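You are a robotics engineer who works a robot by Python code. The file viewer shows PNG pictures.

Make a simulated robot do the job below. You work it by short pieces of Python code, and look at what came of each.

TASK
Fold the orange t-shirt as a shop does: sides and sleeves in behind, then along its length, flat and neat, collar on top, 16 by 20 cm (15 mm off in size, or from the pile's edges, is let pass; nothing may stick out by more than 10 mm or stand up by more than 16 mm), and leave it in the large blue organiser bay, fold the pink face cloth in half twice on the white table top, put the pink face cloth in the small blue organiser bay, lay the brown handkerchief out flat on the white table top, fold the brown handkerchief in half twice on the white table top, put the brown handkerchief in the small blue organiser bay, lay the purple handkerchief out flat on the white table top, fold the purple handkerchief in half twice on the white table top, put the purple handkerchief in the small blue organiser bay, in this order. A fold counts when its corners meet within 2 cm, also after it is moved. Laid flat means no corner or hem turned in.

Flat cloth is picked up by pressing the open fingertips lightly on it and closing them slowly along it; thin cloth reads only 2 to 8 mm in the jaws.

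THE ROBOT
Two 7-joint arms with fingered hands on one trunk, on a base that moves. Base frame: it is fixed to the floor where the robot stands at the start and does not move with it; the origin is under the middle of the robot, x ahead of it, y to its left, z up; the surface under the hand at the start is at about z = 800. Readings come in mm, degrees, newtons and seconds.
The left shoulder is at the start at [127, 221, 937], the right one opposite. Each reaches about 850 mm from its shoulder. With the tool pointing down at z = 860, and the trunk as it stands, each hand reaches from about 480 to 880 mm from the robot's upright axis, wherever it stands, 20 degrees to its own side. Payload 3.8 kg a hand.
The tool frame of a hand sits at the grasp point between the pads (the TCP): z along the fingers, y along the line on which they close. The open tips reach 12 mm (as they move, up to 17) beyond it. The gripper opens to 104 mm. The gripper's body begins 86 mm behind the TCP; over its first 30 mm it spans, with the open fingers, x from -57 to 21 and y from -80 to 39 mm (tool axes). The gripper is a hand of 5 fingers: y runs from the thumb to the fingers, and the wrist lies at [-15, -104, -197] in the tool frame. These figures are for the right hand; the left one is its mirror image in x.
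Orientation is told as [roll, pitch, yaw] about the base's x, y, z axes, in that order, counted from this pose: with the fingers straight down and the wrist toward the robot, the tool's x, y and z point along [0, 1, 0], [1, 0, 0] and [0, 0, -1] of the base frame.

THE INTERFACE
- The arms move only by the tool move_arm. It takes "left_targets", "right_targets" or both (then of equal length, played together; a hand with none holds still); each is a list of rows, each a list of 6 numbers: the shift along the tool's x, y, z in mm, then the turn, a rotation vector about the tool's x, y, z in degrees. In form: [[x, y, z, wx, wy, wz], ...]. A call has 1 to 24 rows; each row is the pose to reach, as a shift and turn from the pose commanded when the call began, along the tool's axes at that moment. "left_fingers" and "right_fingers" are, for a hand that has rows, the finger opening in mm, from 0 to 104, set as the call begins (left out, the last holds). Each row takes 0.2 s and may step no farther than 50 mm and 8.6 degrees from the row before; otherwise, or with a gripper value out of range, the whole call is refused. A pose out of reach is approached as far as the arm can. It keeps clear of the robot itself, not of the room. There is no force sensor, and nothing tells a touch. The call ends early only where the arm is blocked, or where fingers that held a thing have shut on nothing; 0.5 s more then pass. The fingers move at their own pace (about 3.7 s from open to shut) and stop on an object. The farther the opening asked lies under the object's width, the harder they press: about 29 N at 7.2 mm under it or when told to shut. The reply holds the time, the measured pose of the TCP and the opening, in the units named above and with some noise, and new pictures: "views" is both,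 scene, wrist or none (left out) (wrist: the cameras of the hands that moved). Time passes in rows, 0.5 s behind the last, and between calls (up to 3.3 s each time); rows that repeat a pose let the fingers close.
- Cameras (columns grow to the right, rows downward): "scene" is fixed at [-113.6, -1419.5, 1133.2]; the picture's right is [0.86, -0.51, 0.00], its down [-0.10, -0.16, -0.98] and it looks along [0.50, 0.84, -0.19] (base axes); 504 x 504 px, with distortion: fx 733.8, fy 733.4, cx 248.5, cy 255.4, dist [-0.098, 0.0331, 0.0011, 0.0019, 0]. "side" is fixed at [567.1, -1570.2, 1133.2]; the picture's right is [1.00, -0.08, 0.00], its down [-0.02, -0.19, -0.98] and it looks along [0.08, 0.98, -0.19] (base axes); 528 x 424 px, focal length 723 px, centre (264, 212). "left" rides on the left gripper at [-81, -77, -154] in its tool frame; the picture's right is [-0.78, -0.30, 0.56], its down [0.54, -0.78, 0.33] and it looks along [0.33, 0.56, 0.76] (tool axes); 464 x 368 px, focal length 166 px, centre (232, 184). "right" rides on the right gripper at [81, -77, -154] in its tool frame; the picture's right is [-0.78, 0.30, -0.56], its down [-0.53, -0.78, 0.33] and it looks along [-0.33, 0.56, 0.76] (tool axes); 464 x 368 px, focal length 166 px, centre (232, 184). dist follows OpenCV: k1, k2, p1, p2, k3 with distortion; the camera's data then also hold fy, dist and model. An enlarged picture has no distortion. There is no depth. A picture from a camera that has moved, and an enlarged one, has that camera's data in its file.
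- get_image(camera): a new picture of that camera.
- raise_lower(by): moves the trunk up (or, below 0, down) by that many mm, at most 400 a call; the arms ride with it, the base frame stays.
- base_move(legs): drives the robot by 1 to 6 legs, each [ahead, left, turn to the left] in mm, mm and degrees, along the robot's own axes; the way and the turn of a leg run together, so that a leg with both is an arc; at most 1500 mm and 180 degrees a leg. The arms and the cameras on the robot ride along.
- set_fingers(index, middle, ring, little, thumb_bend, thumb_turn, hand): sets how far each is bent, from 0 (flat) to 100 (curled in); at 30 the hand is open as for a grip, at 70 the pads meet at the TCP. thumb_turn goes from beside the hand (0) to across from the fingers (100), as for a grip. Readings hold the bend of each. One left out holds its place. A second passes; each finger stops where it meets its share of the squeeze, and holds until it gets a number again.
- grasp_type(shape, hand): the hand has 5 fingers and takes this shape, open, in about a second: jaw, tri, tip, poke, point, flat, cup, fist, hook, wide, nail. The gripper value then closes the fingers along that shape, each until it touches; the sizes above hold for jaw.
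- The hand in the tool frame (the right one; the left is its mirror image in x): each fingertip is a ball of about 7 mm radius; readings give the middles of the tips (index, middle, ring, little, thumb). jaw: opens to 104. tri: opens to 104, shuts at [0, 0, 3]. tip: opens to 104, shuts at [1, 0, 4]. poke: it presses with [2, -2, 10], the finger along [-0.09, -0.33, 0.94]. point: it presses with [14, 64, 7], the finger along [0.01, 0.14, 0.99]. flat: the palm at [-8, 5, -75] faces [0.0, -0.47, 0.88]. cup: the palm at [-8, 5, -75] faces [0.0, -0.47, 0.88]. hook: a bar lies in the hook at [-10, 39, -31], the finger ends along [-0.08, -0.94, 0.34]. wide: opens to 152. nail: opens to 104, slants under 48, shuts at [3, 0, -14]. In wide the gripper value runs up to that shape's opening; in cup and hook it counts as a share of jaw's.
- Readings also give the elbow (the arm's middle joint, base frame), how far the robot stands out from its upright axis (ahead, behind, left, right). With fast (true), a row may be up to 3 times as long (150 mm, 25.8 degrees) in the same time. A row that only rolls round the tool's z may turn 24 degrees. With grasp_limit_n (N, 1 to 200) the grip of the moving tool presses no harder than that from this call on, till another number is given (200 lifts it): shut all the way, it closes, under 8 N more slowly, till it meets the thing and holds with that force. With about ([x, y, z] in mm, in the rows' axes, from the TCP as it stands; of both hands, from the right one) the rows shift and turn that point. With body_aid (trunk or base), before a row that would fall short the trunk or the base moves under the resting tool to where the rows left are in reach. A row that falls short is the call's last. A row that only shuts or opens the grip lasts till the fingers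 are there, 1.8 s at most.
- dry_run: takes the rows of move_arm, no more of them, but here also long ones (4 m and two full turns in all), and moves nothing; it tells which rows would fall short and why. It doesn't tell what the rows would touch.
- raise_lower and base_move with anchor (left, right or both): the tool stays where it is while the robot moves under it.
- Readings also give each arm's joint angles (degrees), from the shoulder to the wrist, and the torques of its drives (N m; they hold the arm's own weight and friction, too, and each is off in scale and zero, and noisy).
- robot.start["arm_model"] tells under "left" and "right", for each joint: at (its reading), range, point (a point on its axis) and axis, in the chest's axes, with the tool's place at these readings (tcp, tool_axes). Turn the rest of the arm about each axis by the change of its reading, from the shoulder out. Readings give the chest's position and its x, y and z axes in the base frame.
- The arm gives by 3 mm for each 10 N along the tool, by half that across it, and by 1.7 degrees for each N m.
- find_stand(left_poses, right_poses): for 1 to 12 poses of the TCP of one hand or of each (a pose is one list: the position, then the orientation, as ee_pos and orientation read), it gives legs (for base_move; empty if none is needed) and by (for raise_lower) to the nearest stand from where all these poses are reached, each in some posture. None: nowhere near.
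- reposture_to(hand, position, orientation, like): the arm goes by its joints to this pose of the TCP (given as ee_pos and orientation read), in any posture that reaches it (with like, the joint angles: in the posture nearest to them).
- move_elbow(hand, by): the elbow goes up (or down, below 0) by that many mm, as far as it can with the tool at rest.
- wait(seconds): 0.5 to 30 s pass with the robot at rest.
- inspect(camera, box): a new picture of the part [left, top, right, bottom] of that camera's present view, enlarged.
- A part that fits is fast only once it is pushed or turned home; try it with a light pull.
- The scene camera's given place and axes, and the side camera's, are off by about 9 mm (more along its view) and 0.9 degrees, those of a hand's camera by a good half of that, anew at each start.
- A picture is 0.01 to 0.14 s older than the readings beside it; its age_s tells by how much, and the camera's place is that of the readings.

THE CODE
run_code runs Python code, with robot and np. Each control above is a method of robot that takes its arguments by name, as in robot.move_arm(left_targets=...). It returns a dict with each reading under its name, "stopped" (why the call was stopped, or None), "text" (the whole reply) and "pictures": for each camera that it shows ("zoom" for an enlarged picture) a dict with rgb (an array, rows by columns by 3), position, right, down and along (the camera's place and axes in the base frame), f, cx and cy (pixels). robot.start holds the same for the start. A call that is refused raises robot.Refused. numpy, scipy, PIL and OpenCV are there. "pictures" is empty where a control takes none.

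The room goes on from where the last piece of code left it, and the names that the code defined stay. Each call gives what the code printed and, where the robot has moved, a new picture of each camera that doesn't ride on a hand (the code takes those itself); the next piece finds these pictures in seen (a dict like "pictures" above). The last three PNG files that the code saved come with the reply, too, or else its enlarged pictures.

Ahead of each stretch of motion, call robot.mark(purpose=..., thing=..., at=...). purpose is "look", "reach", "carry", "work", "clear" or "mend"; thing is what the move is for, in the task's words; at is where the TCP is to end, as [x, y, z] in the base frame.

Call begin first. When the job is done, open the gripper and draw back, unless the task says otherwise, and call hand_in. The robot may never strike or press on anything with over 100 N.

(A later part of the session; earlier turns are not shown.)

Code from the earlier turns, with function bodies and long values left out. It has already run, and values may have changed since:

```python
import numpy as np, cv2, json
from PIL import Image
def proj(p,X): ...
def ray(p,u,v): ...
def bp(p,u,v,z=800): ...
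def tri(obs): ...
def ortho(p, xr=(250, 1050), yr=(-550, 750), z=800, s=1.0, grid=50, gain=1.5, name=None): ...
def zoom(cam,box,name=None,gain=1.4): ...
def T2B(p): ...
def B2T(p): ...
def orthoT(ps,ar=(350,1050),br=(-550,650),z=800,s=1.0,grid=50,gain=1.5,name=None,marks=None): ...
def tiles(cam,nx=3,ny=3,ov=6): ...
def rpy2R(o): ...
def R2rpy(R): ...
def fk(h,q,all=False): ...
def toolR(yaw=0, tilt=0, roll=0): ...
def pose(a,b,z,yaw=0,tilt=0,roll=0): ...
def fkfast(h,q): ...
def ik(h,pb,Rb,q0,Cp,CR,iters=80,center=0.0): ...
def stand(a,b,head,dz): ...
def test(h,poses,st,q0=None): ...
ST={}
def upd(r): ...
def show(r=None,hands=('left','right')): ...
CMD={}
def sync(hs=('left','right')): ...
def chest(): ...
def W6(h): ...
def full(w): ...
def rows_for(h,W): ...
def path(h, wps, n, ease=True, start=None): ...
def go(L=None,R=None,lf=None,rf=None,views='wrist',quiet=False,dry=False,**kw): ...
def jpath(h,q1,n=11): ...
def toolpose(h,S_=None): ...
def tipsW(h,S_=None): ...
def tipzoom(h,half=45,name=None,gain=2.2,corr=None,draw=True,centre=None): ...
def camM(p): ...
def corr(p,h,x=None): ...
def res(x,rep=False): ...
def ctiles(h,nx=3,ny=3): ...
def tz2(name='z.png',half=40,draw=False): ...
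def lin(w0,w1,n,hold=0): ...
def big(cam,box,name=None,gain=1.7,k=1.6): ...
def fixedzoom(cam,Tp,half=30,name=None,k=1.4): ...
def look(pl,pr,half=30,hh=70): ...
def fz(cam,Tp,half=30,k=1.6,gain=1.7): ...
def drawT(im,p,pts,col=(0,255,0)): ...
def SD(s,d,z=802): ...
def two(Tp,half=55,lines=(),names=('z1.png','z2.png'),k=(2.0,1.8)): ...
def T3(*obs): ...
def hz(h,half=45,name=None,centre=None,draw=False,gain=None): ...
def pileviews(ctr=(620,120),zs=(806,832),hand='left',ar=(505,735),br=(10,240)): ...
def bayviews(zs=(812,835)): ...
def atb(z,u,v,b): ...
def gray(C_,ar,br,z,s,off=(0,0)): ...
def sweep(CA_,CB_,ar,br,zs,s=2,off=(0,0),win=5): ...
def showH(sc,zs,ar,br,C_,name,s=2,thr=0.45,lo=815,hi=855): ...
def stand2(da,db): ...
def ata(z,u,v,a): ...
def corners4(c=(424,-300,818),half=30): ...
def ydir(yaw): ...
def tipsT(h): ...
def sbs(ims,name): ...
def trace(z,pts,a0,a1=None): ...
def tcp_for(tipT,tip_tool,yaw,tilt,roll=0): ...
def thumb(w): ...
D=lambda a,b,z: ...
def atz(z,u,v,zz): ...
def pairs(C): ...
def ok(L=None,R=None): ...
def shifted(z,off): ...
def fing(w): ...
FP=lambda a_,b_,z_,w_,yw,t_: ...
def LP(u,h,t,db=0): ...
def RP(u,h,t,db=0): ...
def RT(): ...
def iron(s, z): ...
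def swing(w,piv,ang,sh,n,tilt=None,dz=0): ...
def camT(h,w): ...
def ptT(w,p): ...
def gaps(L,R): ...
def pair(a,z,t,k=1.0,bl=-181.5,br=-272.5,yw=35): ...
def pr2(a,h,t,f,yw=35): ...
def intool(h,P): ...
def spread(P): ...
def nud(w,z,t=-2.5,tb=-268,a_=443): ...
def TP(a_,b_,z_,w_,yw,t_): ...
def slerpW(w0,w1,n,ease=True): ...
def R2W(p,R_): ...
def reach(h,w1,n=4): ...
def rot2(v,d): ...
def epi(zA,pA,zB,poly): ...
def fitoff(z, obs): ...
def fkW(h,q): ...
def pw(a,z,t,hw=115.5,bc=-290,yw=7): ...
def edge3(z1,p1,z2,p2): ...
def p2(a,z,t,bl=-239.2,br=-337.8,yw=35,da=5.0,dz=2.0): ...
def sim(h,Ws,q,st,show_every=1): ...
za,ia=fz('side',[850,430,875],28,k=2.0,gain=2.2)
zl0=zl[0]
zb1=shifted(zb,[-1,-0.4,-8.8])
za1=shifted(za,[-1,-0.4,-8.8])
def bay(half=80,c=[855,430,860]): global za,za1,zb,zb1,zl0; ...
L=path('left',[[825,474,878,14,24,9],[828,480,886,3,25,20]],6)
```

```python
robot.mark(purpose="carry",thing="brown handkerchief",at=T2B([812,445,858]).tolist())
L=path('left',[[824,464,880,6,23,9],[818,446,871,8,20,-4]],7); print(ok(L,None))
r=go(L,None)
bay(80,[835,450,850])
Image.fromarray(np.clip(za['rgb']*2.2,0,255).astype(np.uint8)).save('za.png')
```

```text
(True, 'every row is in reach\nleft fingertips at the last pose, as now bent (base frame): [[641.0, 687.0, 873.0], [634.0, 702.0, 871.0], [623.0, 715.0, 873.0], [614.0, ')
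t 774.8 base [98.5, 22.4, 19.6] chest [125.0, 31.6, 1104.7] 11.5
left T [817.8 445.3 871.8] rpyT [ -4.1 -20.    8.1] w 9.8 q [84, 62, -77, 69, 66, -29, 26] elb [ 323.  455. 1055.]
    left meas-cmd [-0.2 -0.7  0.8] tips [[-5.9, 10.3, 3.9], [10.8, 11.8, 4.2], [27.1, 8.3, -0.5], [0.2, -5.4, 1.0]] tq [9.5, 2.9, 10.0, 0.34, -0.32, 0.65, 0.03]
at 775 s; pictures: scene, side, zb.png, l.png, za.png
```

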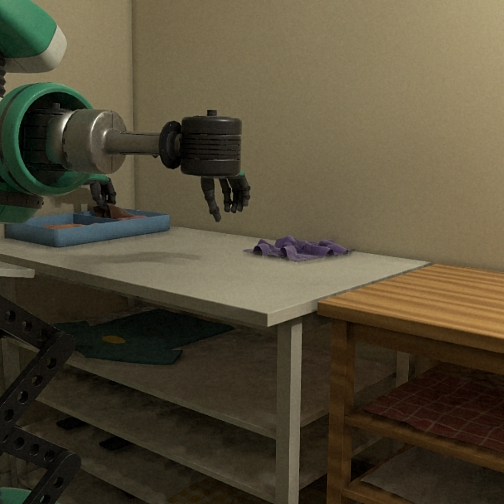

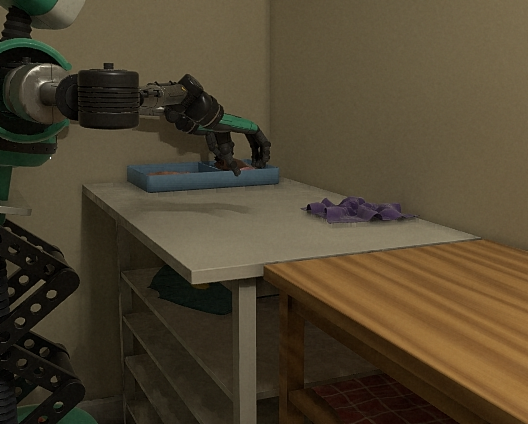

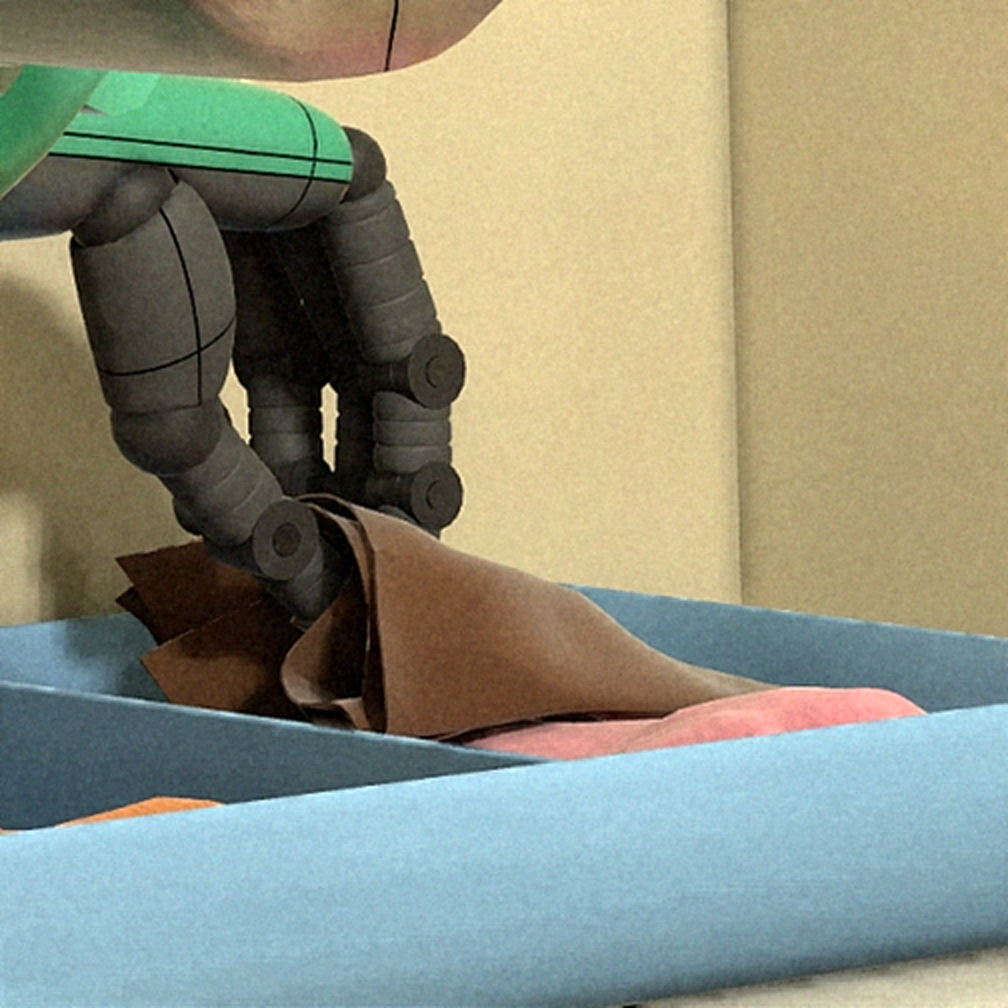

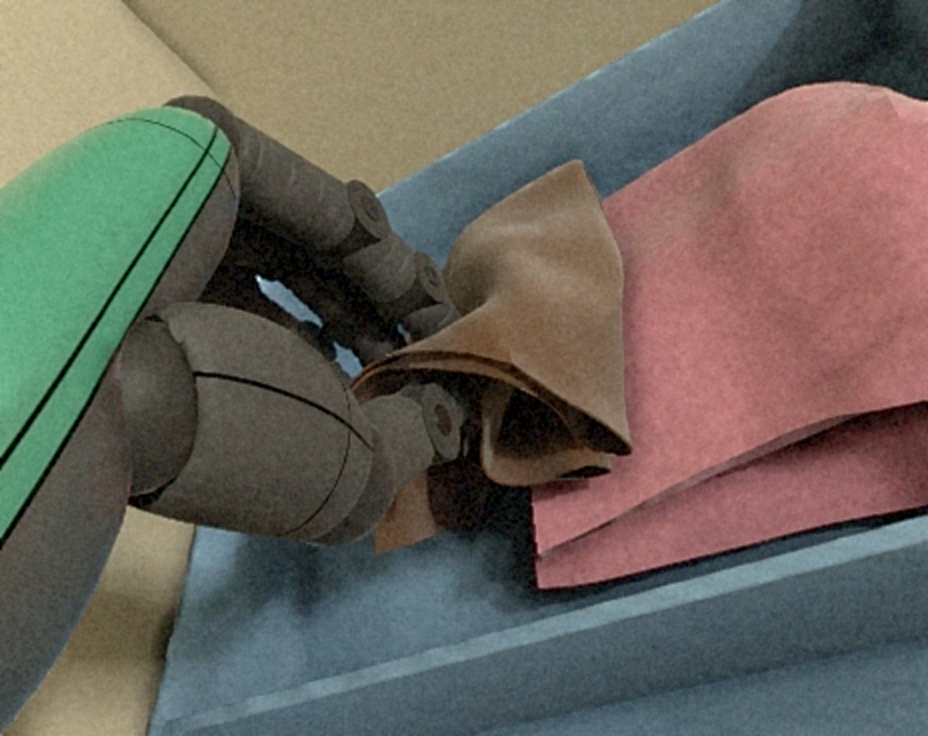

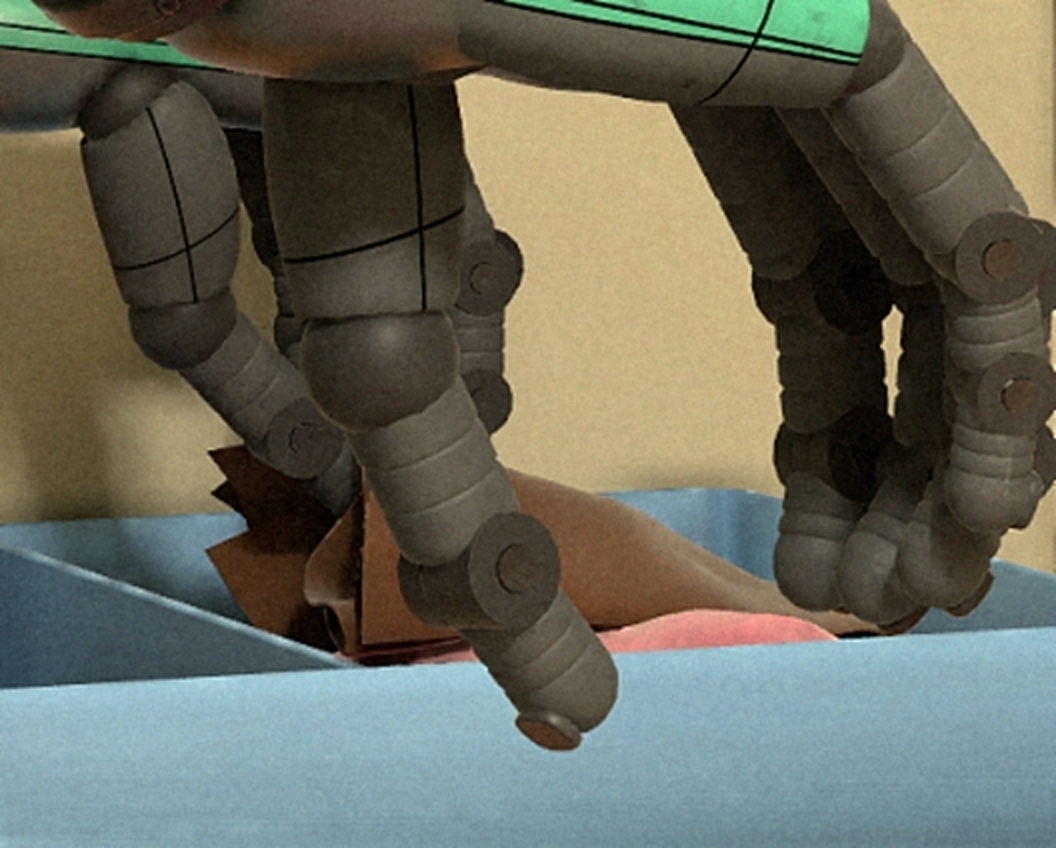

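```python
def ss(s_,c_): 
    X,e=tri([(za1,)+s_,(zb1,)+c_]); p=B2T(X)-np.array([10,13,-2]); print(p.round(1)); return p
print('C');C_=T3((zb1,141,660),(zl0,377/2,553/2)); ss((205,551),(141,660))
print('B');ss((208,451),(115,559)); print('A');ss((210,493),(115,600))
print('E');T3((zb1,388,735),(zl0,632/2,455/2)); print('F',atz(zl0,610/2,472/2,840))
print('BR',atz(zl0,582/2,160/2,842))
tl=ctiles('left')
i1=orthoT(tl,(740,960),(330,570),z=813,s=4,grid=20,gain=2.6,name='o.png')
```

```text
C
[787.8 471.1 856.9] [array([ 2.2, -0.1]), array([-0.3,  0.6])]
[788.  471.9 856.9]
B
[795.  488.7 875.9]
A
[795.9 490.4 866.9]
E
[798.8 407.8 845.8] [array([-4.1,  1.5]), array([ 0.6, -2.2])]
F [799.1 416.3 840. ]
BR [908.9 404.7 842. ]
at 775 s; pictures: o.png
```

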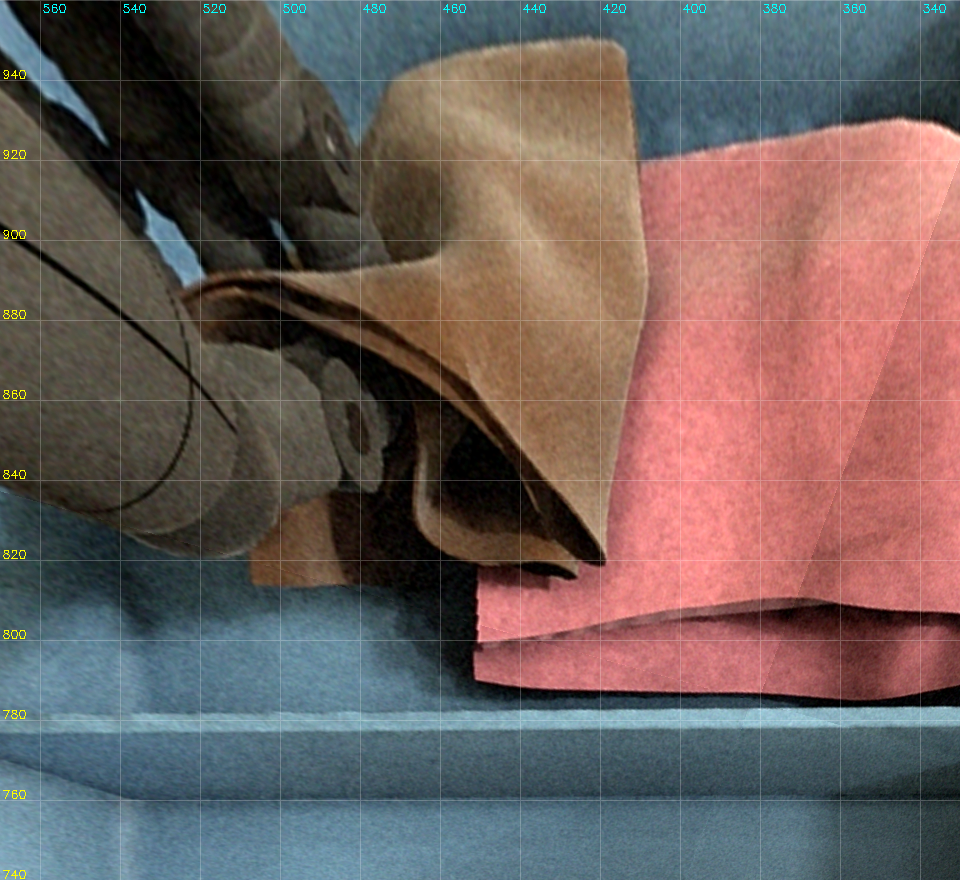

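```python
robot.mark(purpose="mend",thing="brown handkerchief",at=T2B([778,470,958]).tolist())
L=path('left',[[820,468,880,8,20,2],[816,480,900,7,18,3],[800,474,940,5,15,0],[778,470,960,4,12,0]],13); print(ok(L,None)); q=sim('left',L,ST['left_joint angles'],stand2(0,0),3)
r=go(L,None)
bay(80,[800,450,900])
Image.fromarray(np.clip(za['rgb']*2.2,0,255).astype(np.uint8)).save('za.png')
```

```text
(True, 'every row is in reach\nleft fingertips at the last pose, as now bent (base frame): [[595.0, 696.0, 960.0], [589.0, 711.0, 959.0], [579.0, 725.0, 962.0], [573.0, ')
[819. 451. 871.   8.  20.  -2.] err 0 0 [ 85.  61. -78.  68.  64. -29.  26.] elb [ 324.  454. 1055.] wr [ 652.  451. 1020.]
[820. 469. 881.   8.  20.   2.] err 0 0 [ 86.  61. -78.  67.  60. -32.  27.] elb [ 327.  453. 1059.] wr [ 655.  454. 1031.]
[812. 479. 915.   6.  17.   2.] err 0 0 [ 90.  62. -77.  66.  69. -38.  16.] elb [ 325.  456. 1072.] wr [ 654.  469. 1073.]
[796. 473. 945.   5.  14.   0.] err 0 0 [ 93.  64. -75.  68.  76. -45.  11.] elb [ 317.  461. 1082.] wr [ 645.  476. 1110.]
[778. 470. 960.   4.  12.   0.] err 0 0 [ 95.  66. -75.  71.  77. -49.  10.] elb [ 308.  467. 1088.] wr [ 634.  475. 1131.]
t 777.7 base [98.5, 22.4, 19.6] chest [125.0, 31.5, 1104.8] 11.5
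left T [777.3 469.1 960.6] rpyT [  0.1 -11.8   4.1] w 9.8 q [94, 66, -72, 72, 76, -50, 10] elb [ 308.  467. 1086.]
    left meas-cmd [-0.7 -0.9  0.6] tips [[-5.9, 10.3, 3.9], [10.8, 11.8, 4.2], [27.1, 8.3, -0.5], [0.2, -5.4, 1.0]] tq [9.54, 1.05, 9.81, 0.19, -0.11, 0.61, -0.01]
at 779 s; pictures: scene, side, zb.png, l.png, za.png
```

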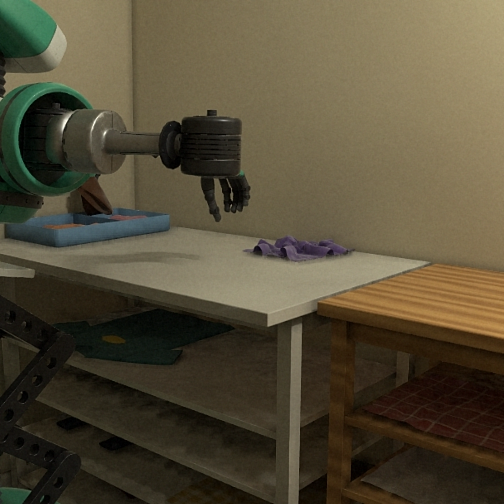

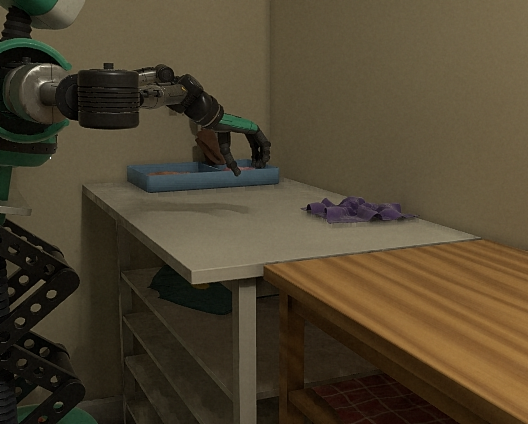

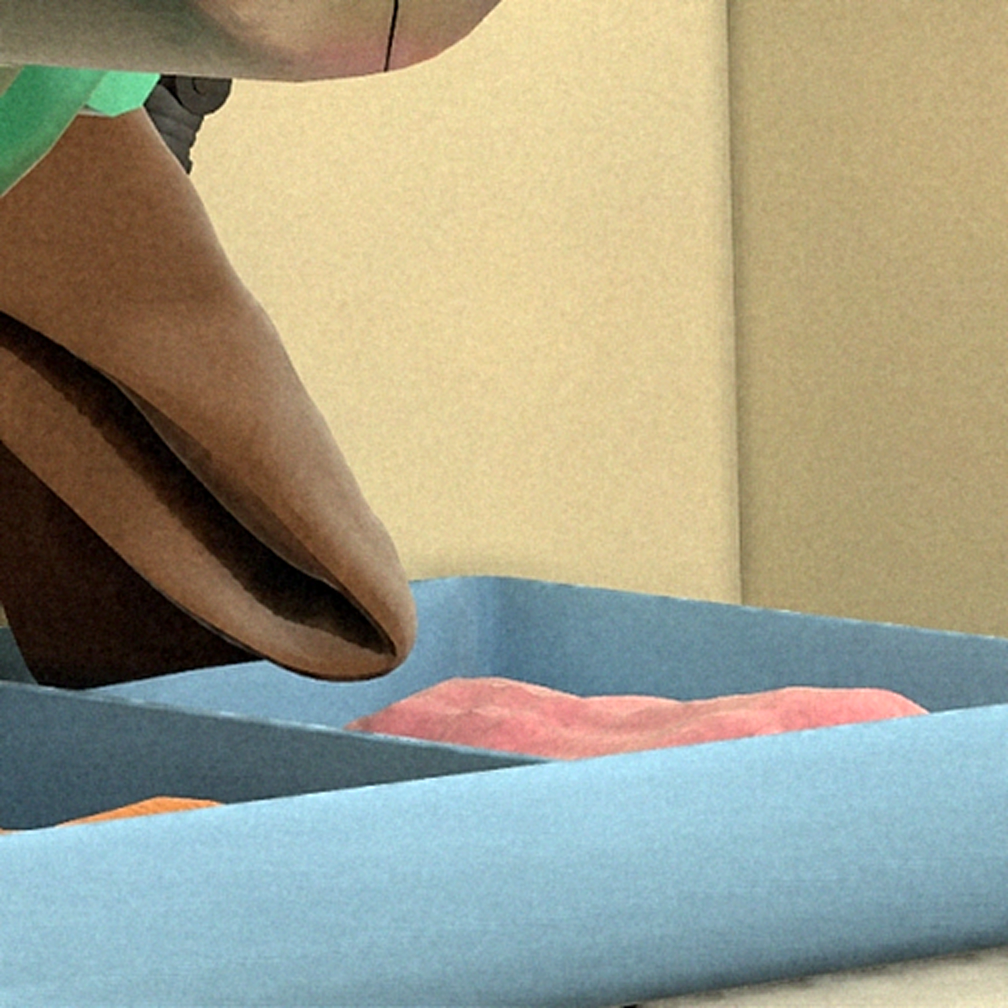

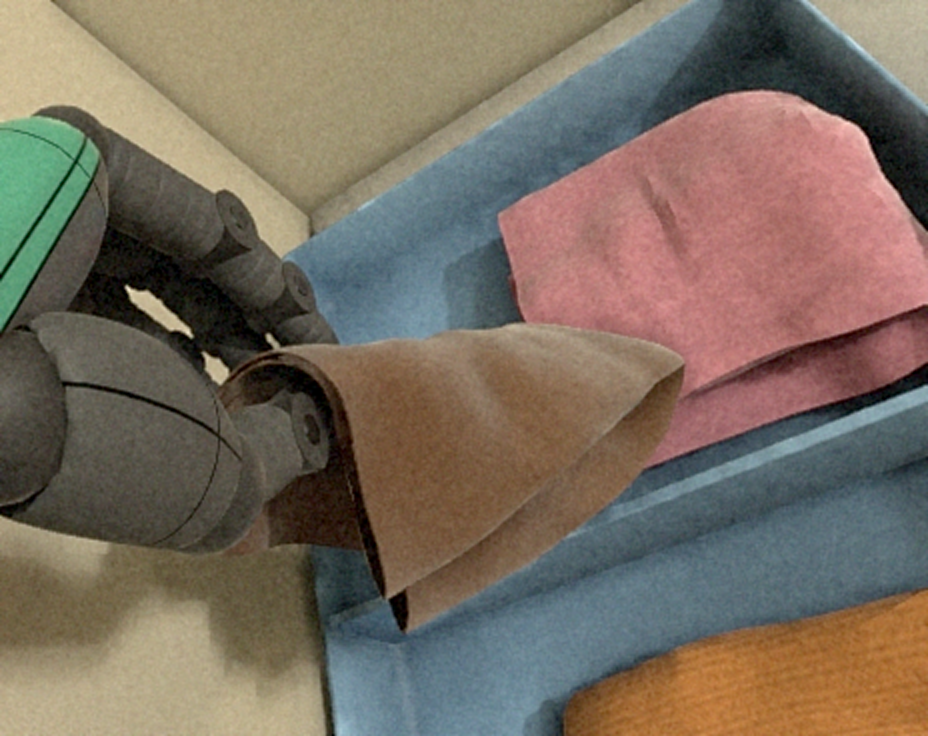

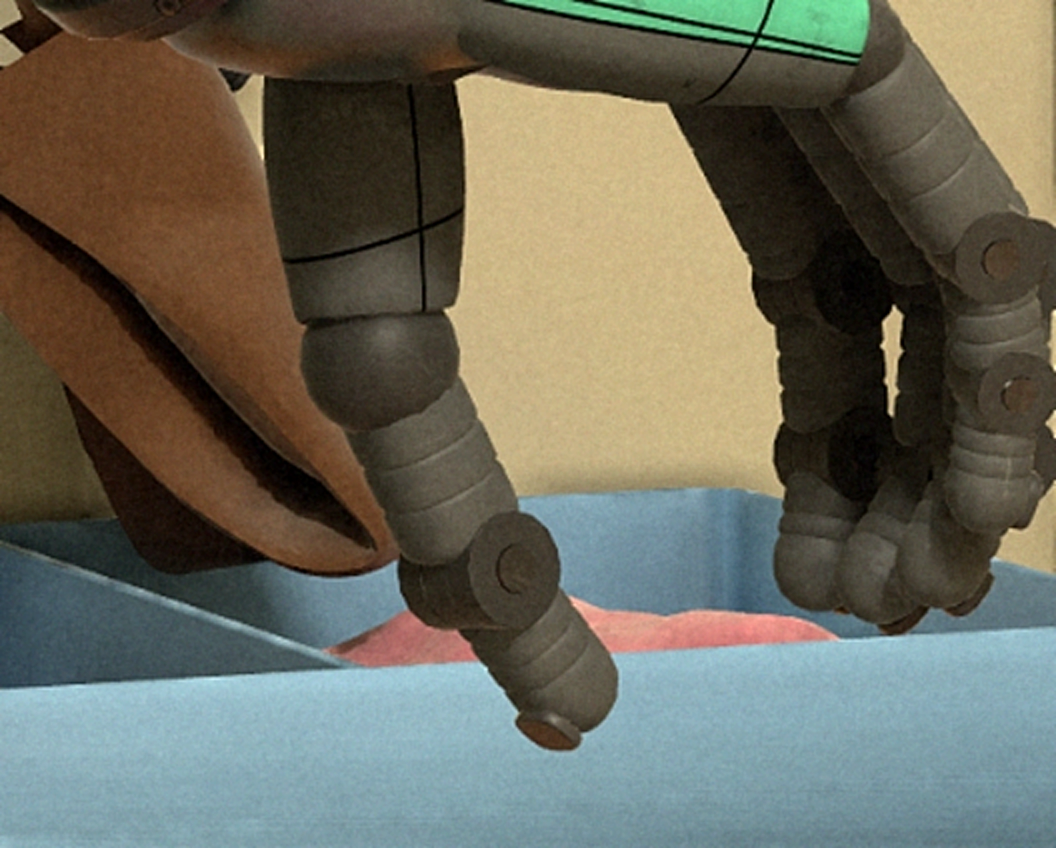

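```python
print('BR');BR=T3((zb1,408,655),(zl0,683/2,365/2)); print('BL'); BL=ss((160,570),(50,684))
zb,ib=fz('scene',[775,460,905],34,k=2.0,gain=2.2); zb1=shifted(zb,[-1,-0.4,-8.8]); Image.fromarray(ib).save('zb.png')
za,ia=fz('side',[775,460,905],28,k=2.0,gain=2.2); za1=shifted(za,[-1,-0.4,-8.8]); Image.fromarray(ia).save('za.png')
```

```text
BR
[792.9 394.4 863.6] [array([-7.8,  3.1]), array([ 0.3, -3. ])]
BL
[789.6 505.1 848.9]
at 779 s; pictures: zb.png, za.png
```

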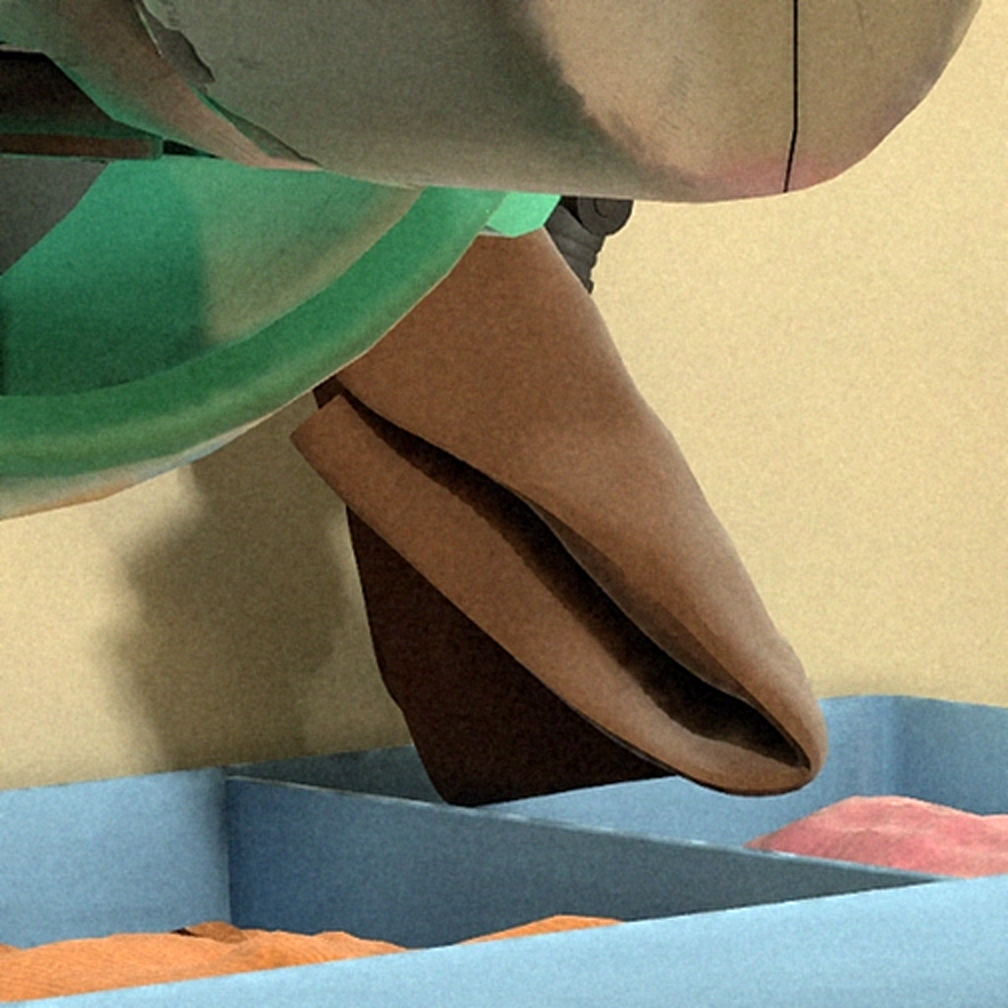

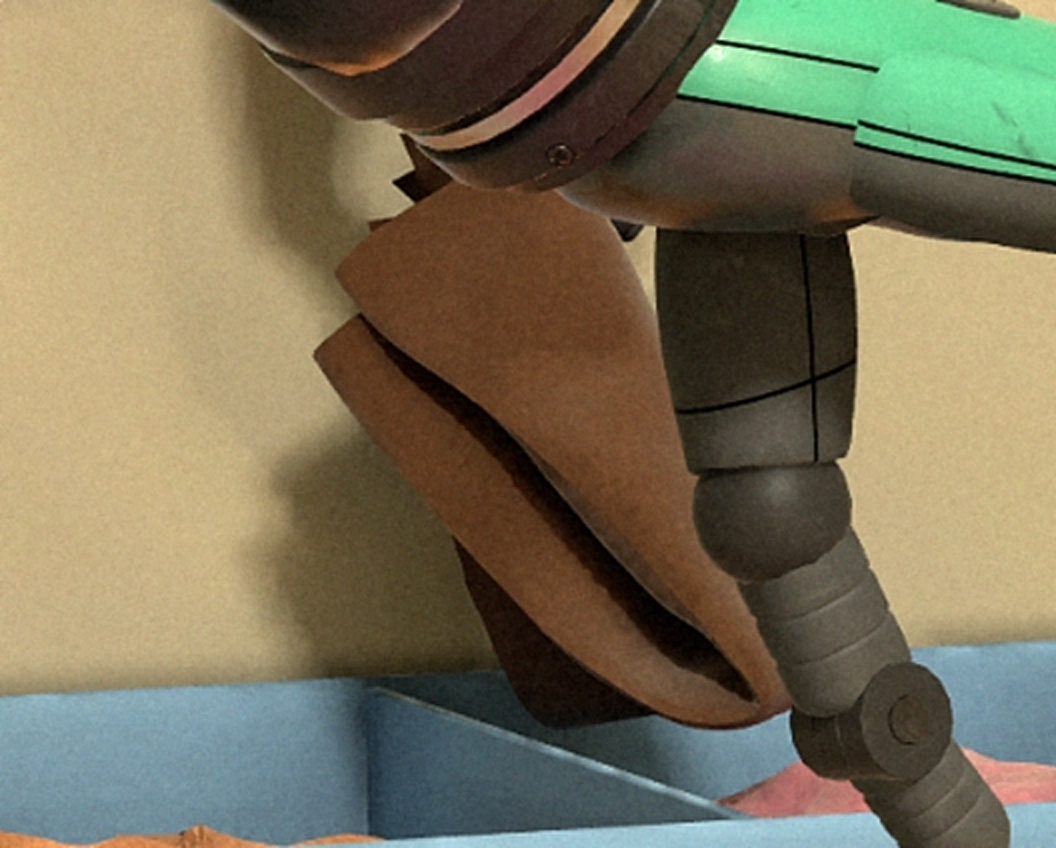

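```python
robot.mark(purpose="carry",thing="brown handkerchief",at=T2B([873,483,845]).tolist())
L=path('left',[[779,480,940,7,10,0],[787,483,921,7,11,0],[812,484,899,7,14,0],[838,485,880,8,18,0]],11); print(ok(L,None)); q=sim('left',L,ST['left_joint angles'],stand2(0,0),3)
r=go(L,None)
bay(80,[820,460,860])
Image.fromarray(np.clip(za['rgb']*2.2,0,255).astype(np.uint8)).save('za.png')
```

```text
(True, 'every row is in reach\nleft fingertips at the last pose, as now bent (base frame): [[647.0, 730.0, 881.0], [640.0, 746.0, 880.0], [629.0, 758.0, 883.0], [620.0, ')
[778. 473. 956.   5.  11.  -0.] err 0 0 [ 93.  66. -73.  70.  75. -51.  11.] elb [ 310.  465. 1085.] wr [ 637.  475. 1129.]
[783. 482. 929.   7.  10.   0.] err 0 0 [ 91.  64. -74.  68.  74. -48.  12.] elb [ 316.  462. 1079.] wr [ 643.  480. 1104.]
[810. 484. 900.   7.  14.   0.] err 0 0 [ 88.  60. -74.  61.  74. -40.  10.] elb [ 333.  449. 1066.] wr [ 661.  481. 1067.]
[833. 485. 883.   8.  17.   0.] err 0 0 [ 87.  56. -74.  55.  73. -34.  10.] elb [ 348.  437. 1057.] wr [ 674.  478. 1041.]
[838. 485. 880.   8.  18.   0.] err 0 0 [ 86.  55. -74.  54.  73. -33.  10.] elb [ 351.  434. 1055.] wr [ 677.  478. 1035.]
t 781.6 base [98.5, 22.4, 19.6] chest [124.8, 31.5, 1105.0] 11.4
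left T [837.6 484.5 880.6] rpyT [  0.  -18.1   8. ] w 9.8 q [87, 55, -76, 54, 73, -32, 11] elb [ 351.  435. 1057.]
    left meas-cmd [-0.4 -0.5  0.6] tips [[-5.9, 10.3, 3.9], [10.8, 11.8, 4.2], [27.1, 8.3, -0.5], [0.2, -5.4, 1.0]] tq [10.56, 1.88, 8.66, 0.33, -0.18, 0.72, 0.03]
at 782 s; pictures: scene, side, zb.png, l.png, za.png
```

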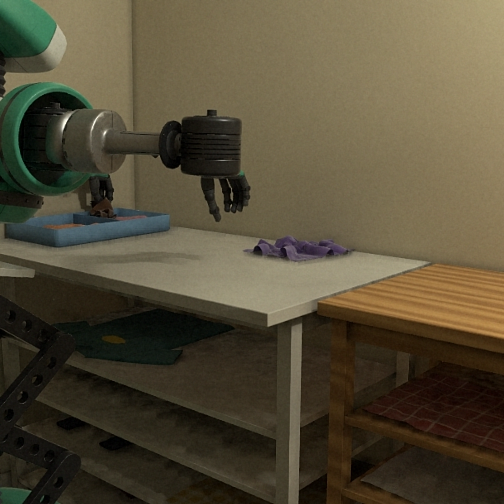

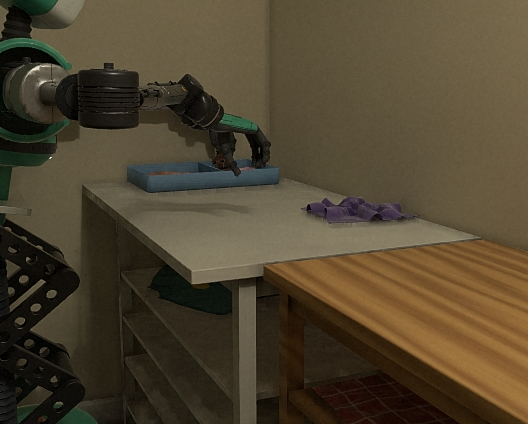

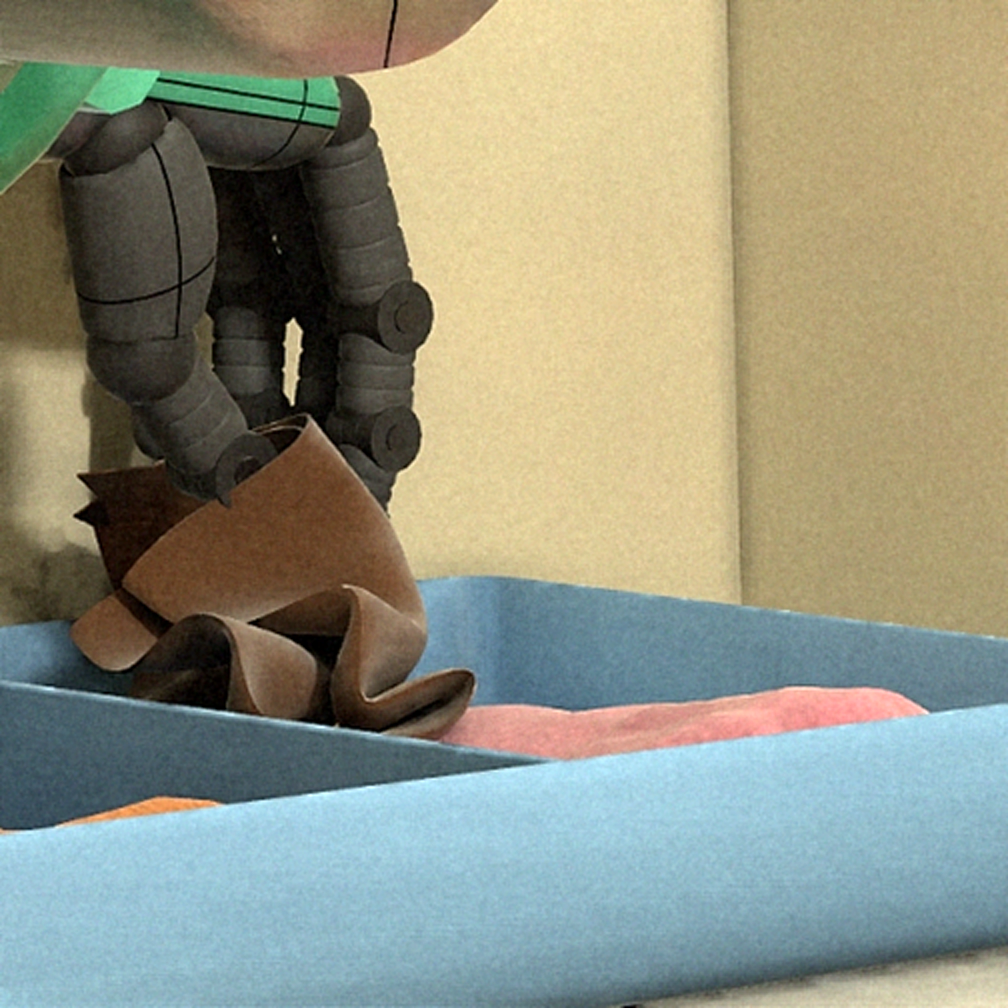

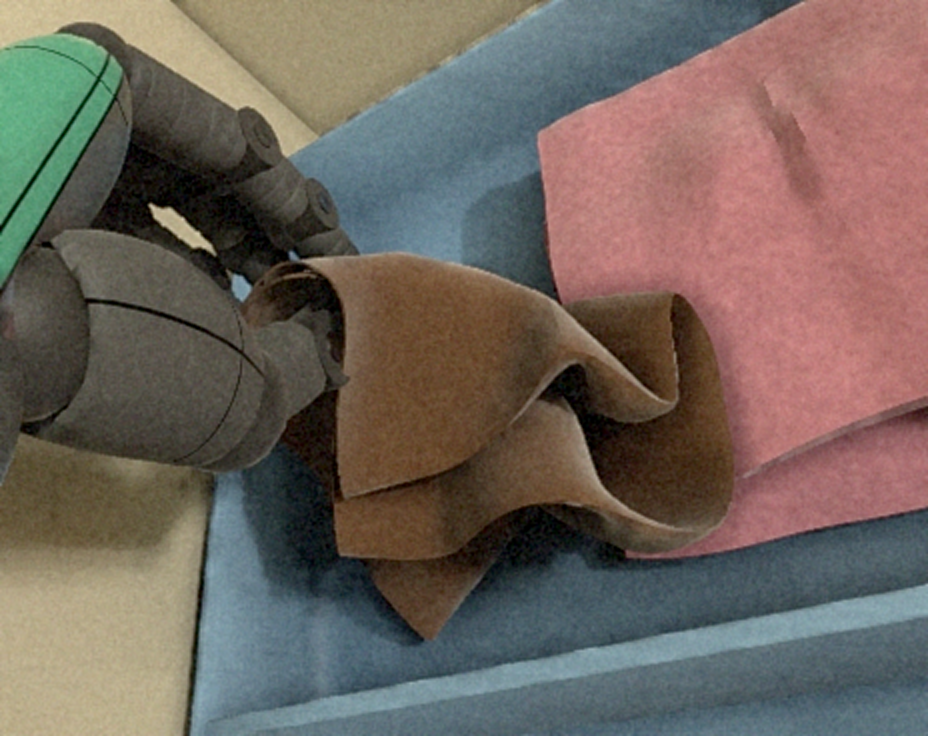

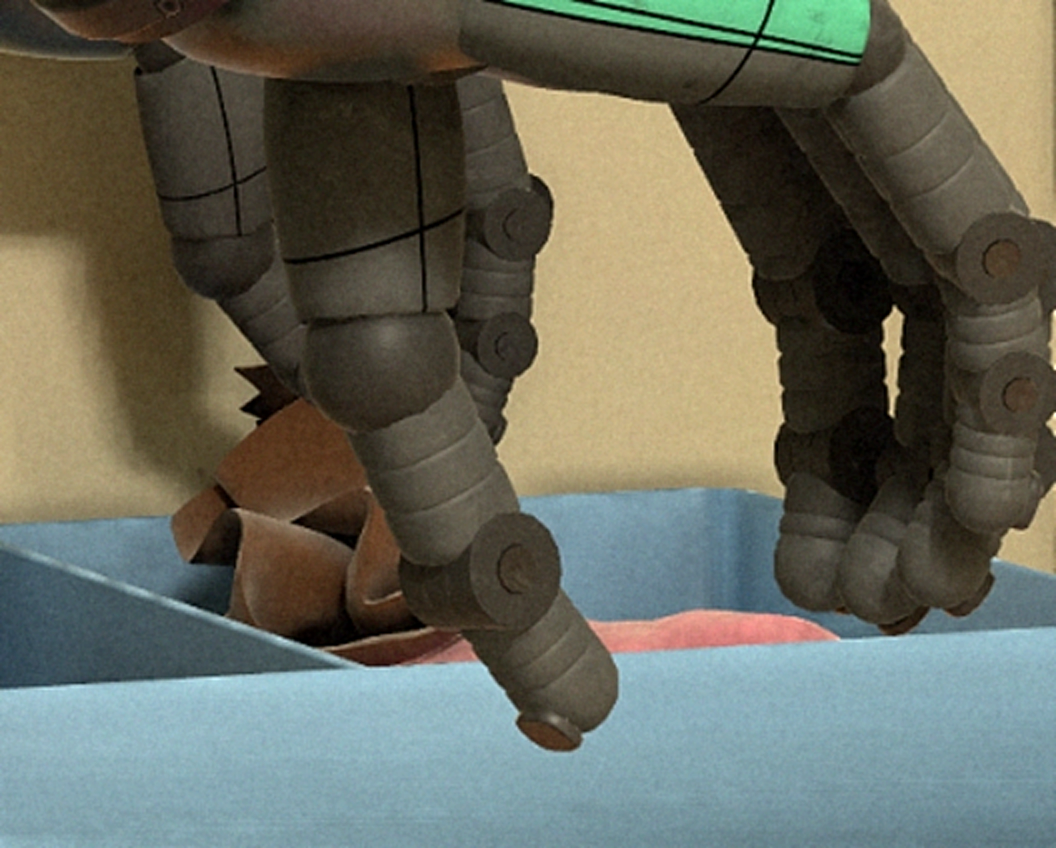

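```python
print(CMD)
bay(110,[830,450,840])
```

```text
{'left': (array([634.44401144, 731.4026226 , 880.        ]), array([[-0.4539905 ,  0.84739756,  0.27533616],
       [ 0.89100652,  0.43177062,  0.14029078],
       [ 0.        ,  0.30901699, -0.95105652]])), 'right': (array([653.7,   6.7, 925.4]), array([[-0.48702191,  0.83952522,  0.24084654],
       [ 0.8733833 ,  0.46919479,  0.13060577],
       [-0.0033571 ,  0.27395922, -0.96173545]]))}
at 782 s; pictures: zb.png, l.png
```

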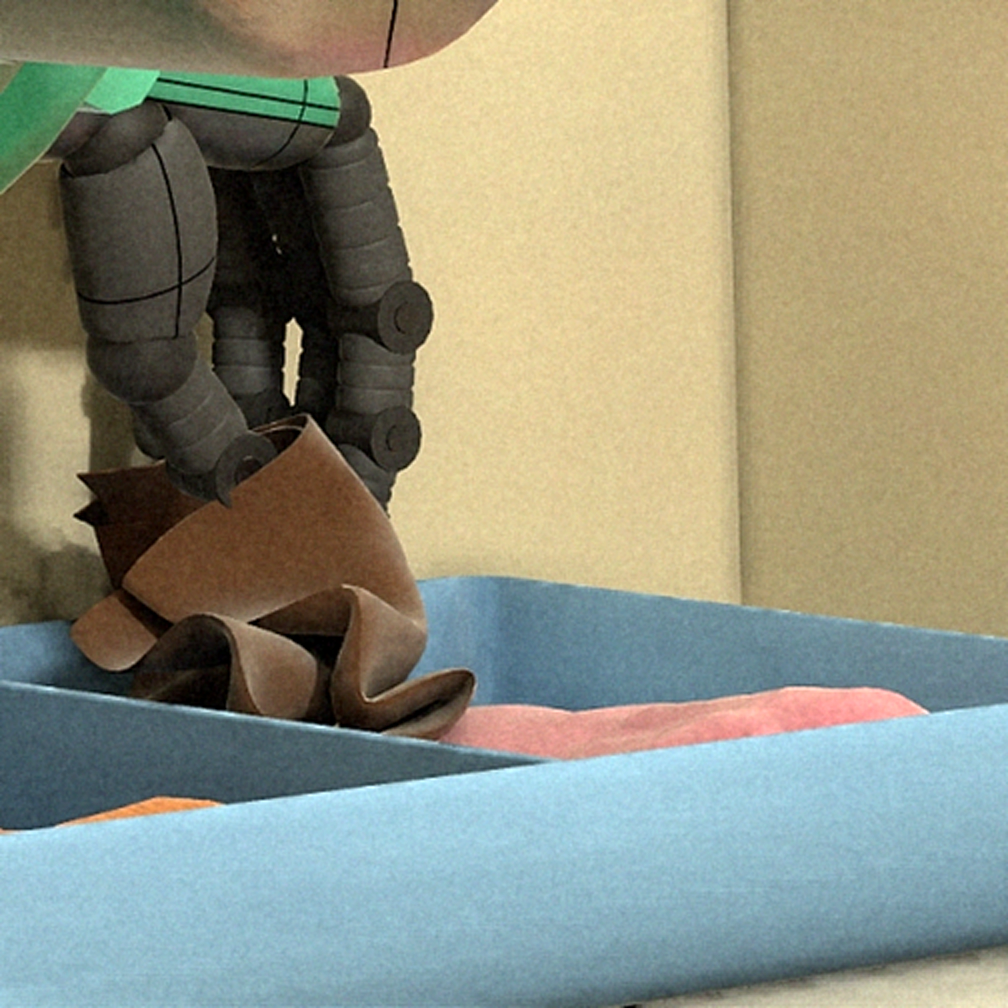

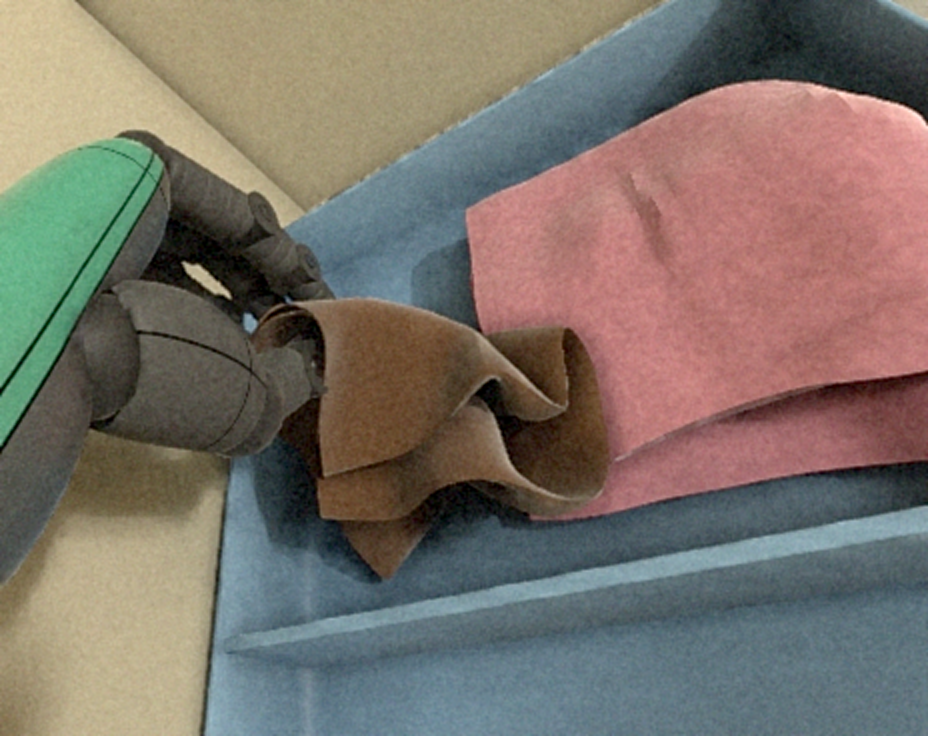

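```python
robot.mark(purpose='carry',thing='brown handkerchief',at=T2B([880,484,848]).tolist())
W=path('left',[[862,485,874,8,21,0],[880,484,866,8,24,0]],6)
print(sim('left',W,None,None,2) if False else '')
go(L=W,dry=True)
```

```text
every row is in reach
left fingertips at the last pose, as now bent (base frame): [[687.0, 743.0, 868.0], [680.0, 758.0, 868.0], [669.0, 771.0, 870.0], [659.0, 784.0, 882.0], [671.0, 741.0, 864.0]]
at 782 s; pictures: scene, side
```

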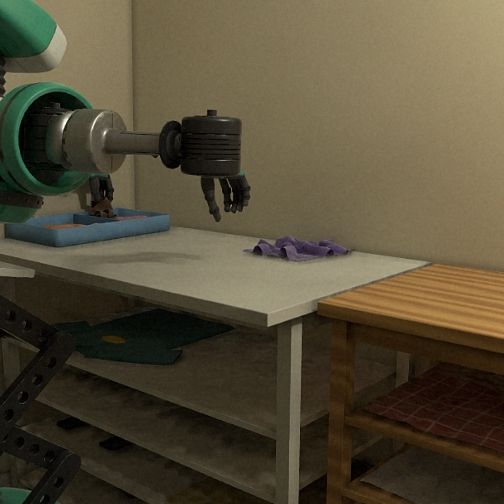

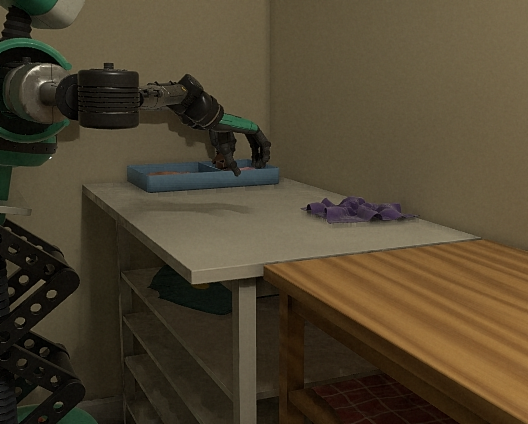

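```python
r=go(L=W)
bay(110,[845,460,840])
```

```text
t 783.7 base [98.5, 22.4, 19.6] chest [124.9, 31.4, 1105.0] 11.4
left T [880.1 483.2 866.8] rpyT [  0.1 -24.    8.1] w 9.8 q [85, 45, -72, 38, 79, -24, -1] elb [ 385.  397. 1042.]
    left meas-cmd [ 0.1 -0.8  0.8] tips [[-5.9, 10.3, 3.9], [10.8, 11.8, 4.2], [27.1, 8.3, -0.5], [0.2, -5.4, 1.0]] tq [11.69, 2.15, 6.95, 0.55, 0.15, 0.74, -0.01]
at 784 s; pictures: scene, side, zb.png, l.png
```

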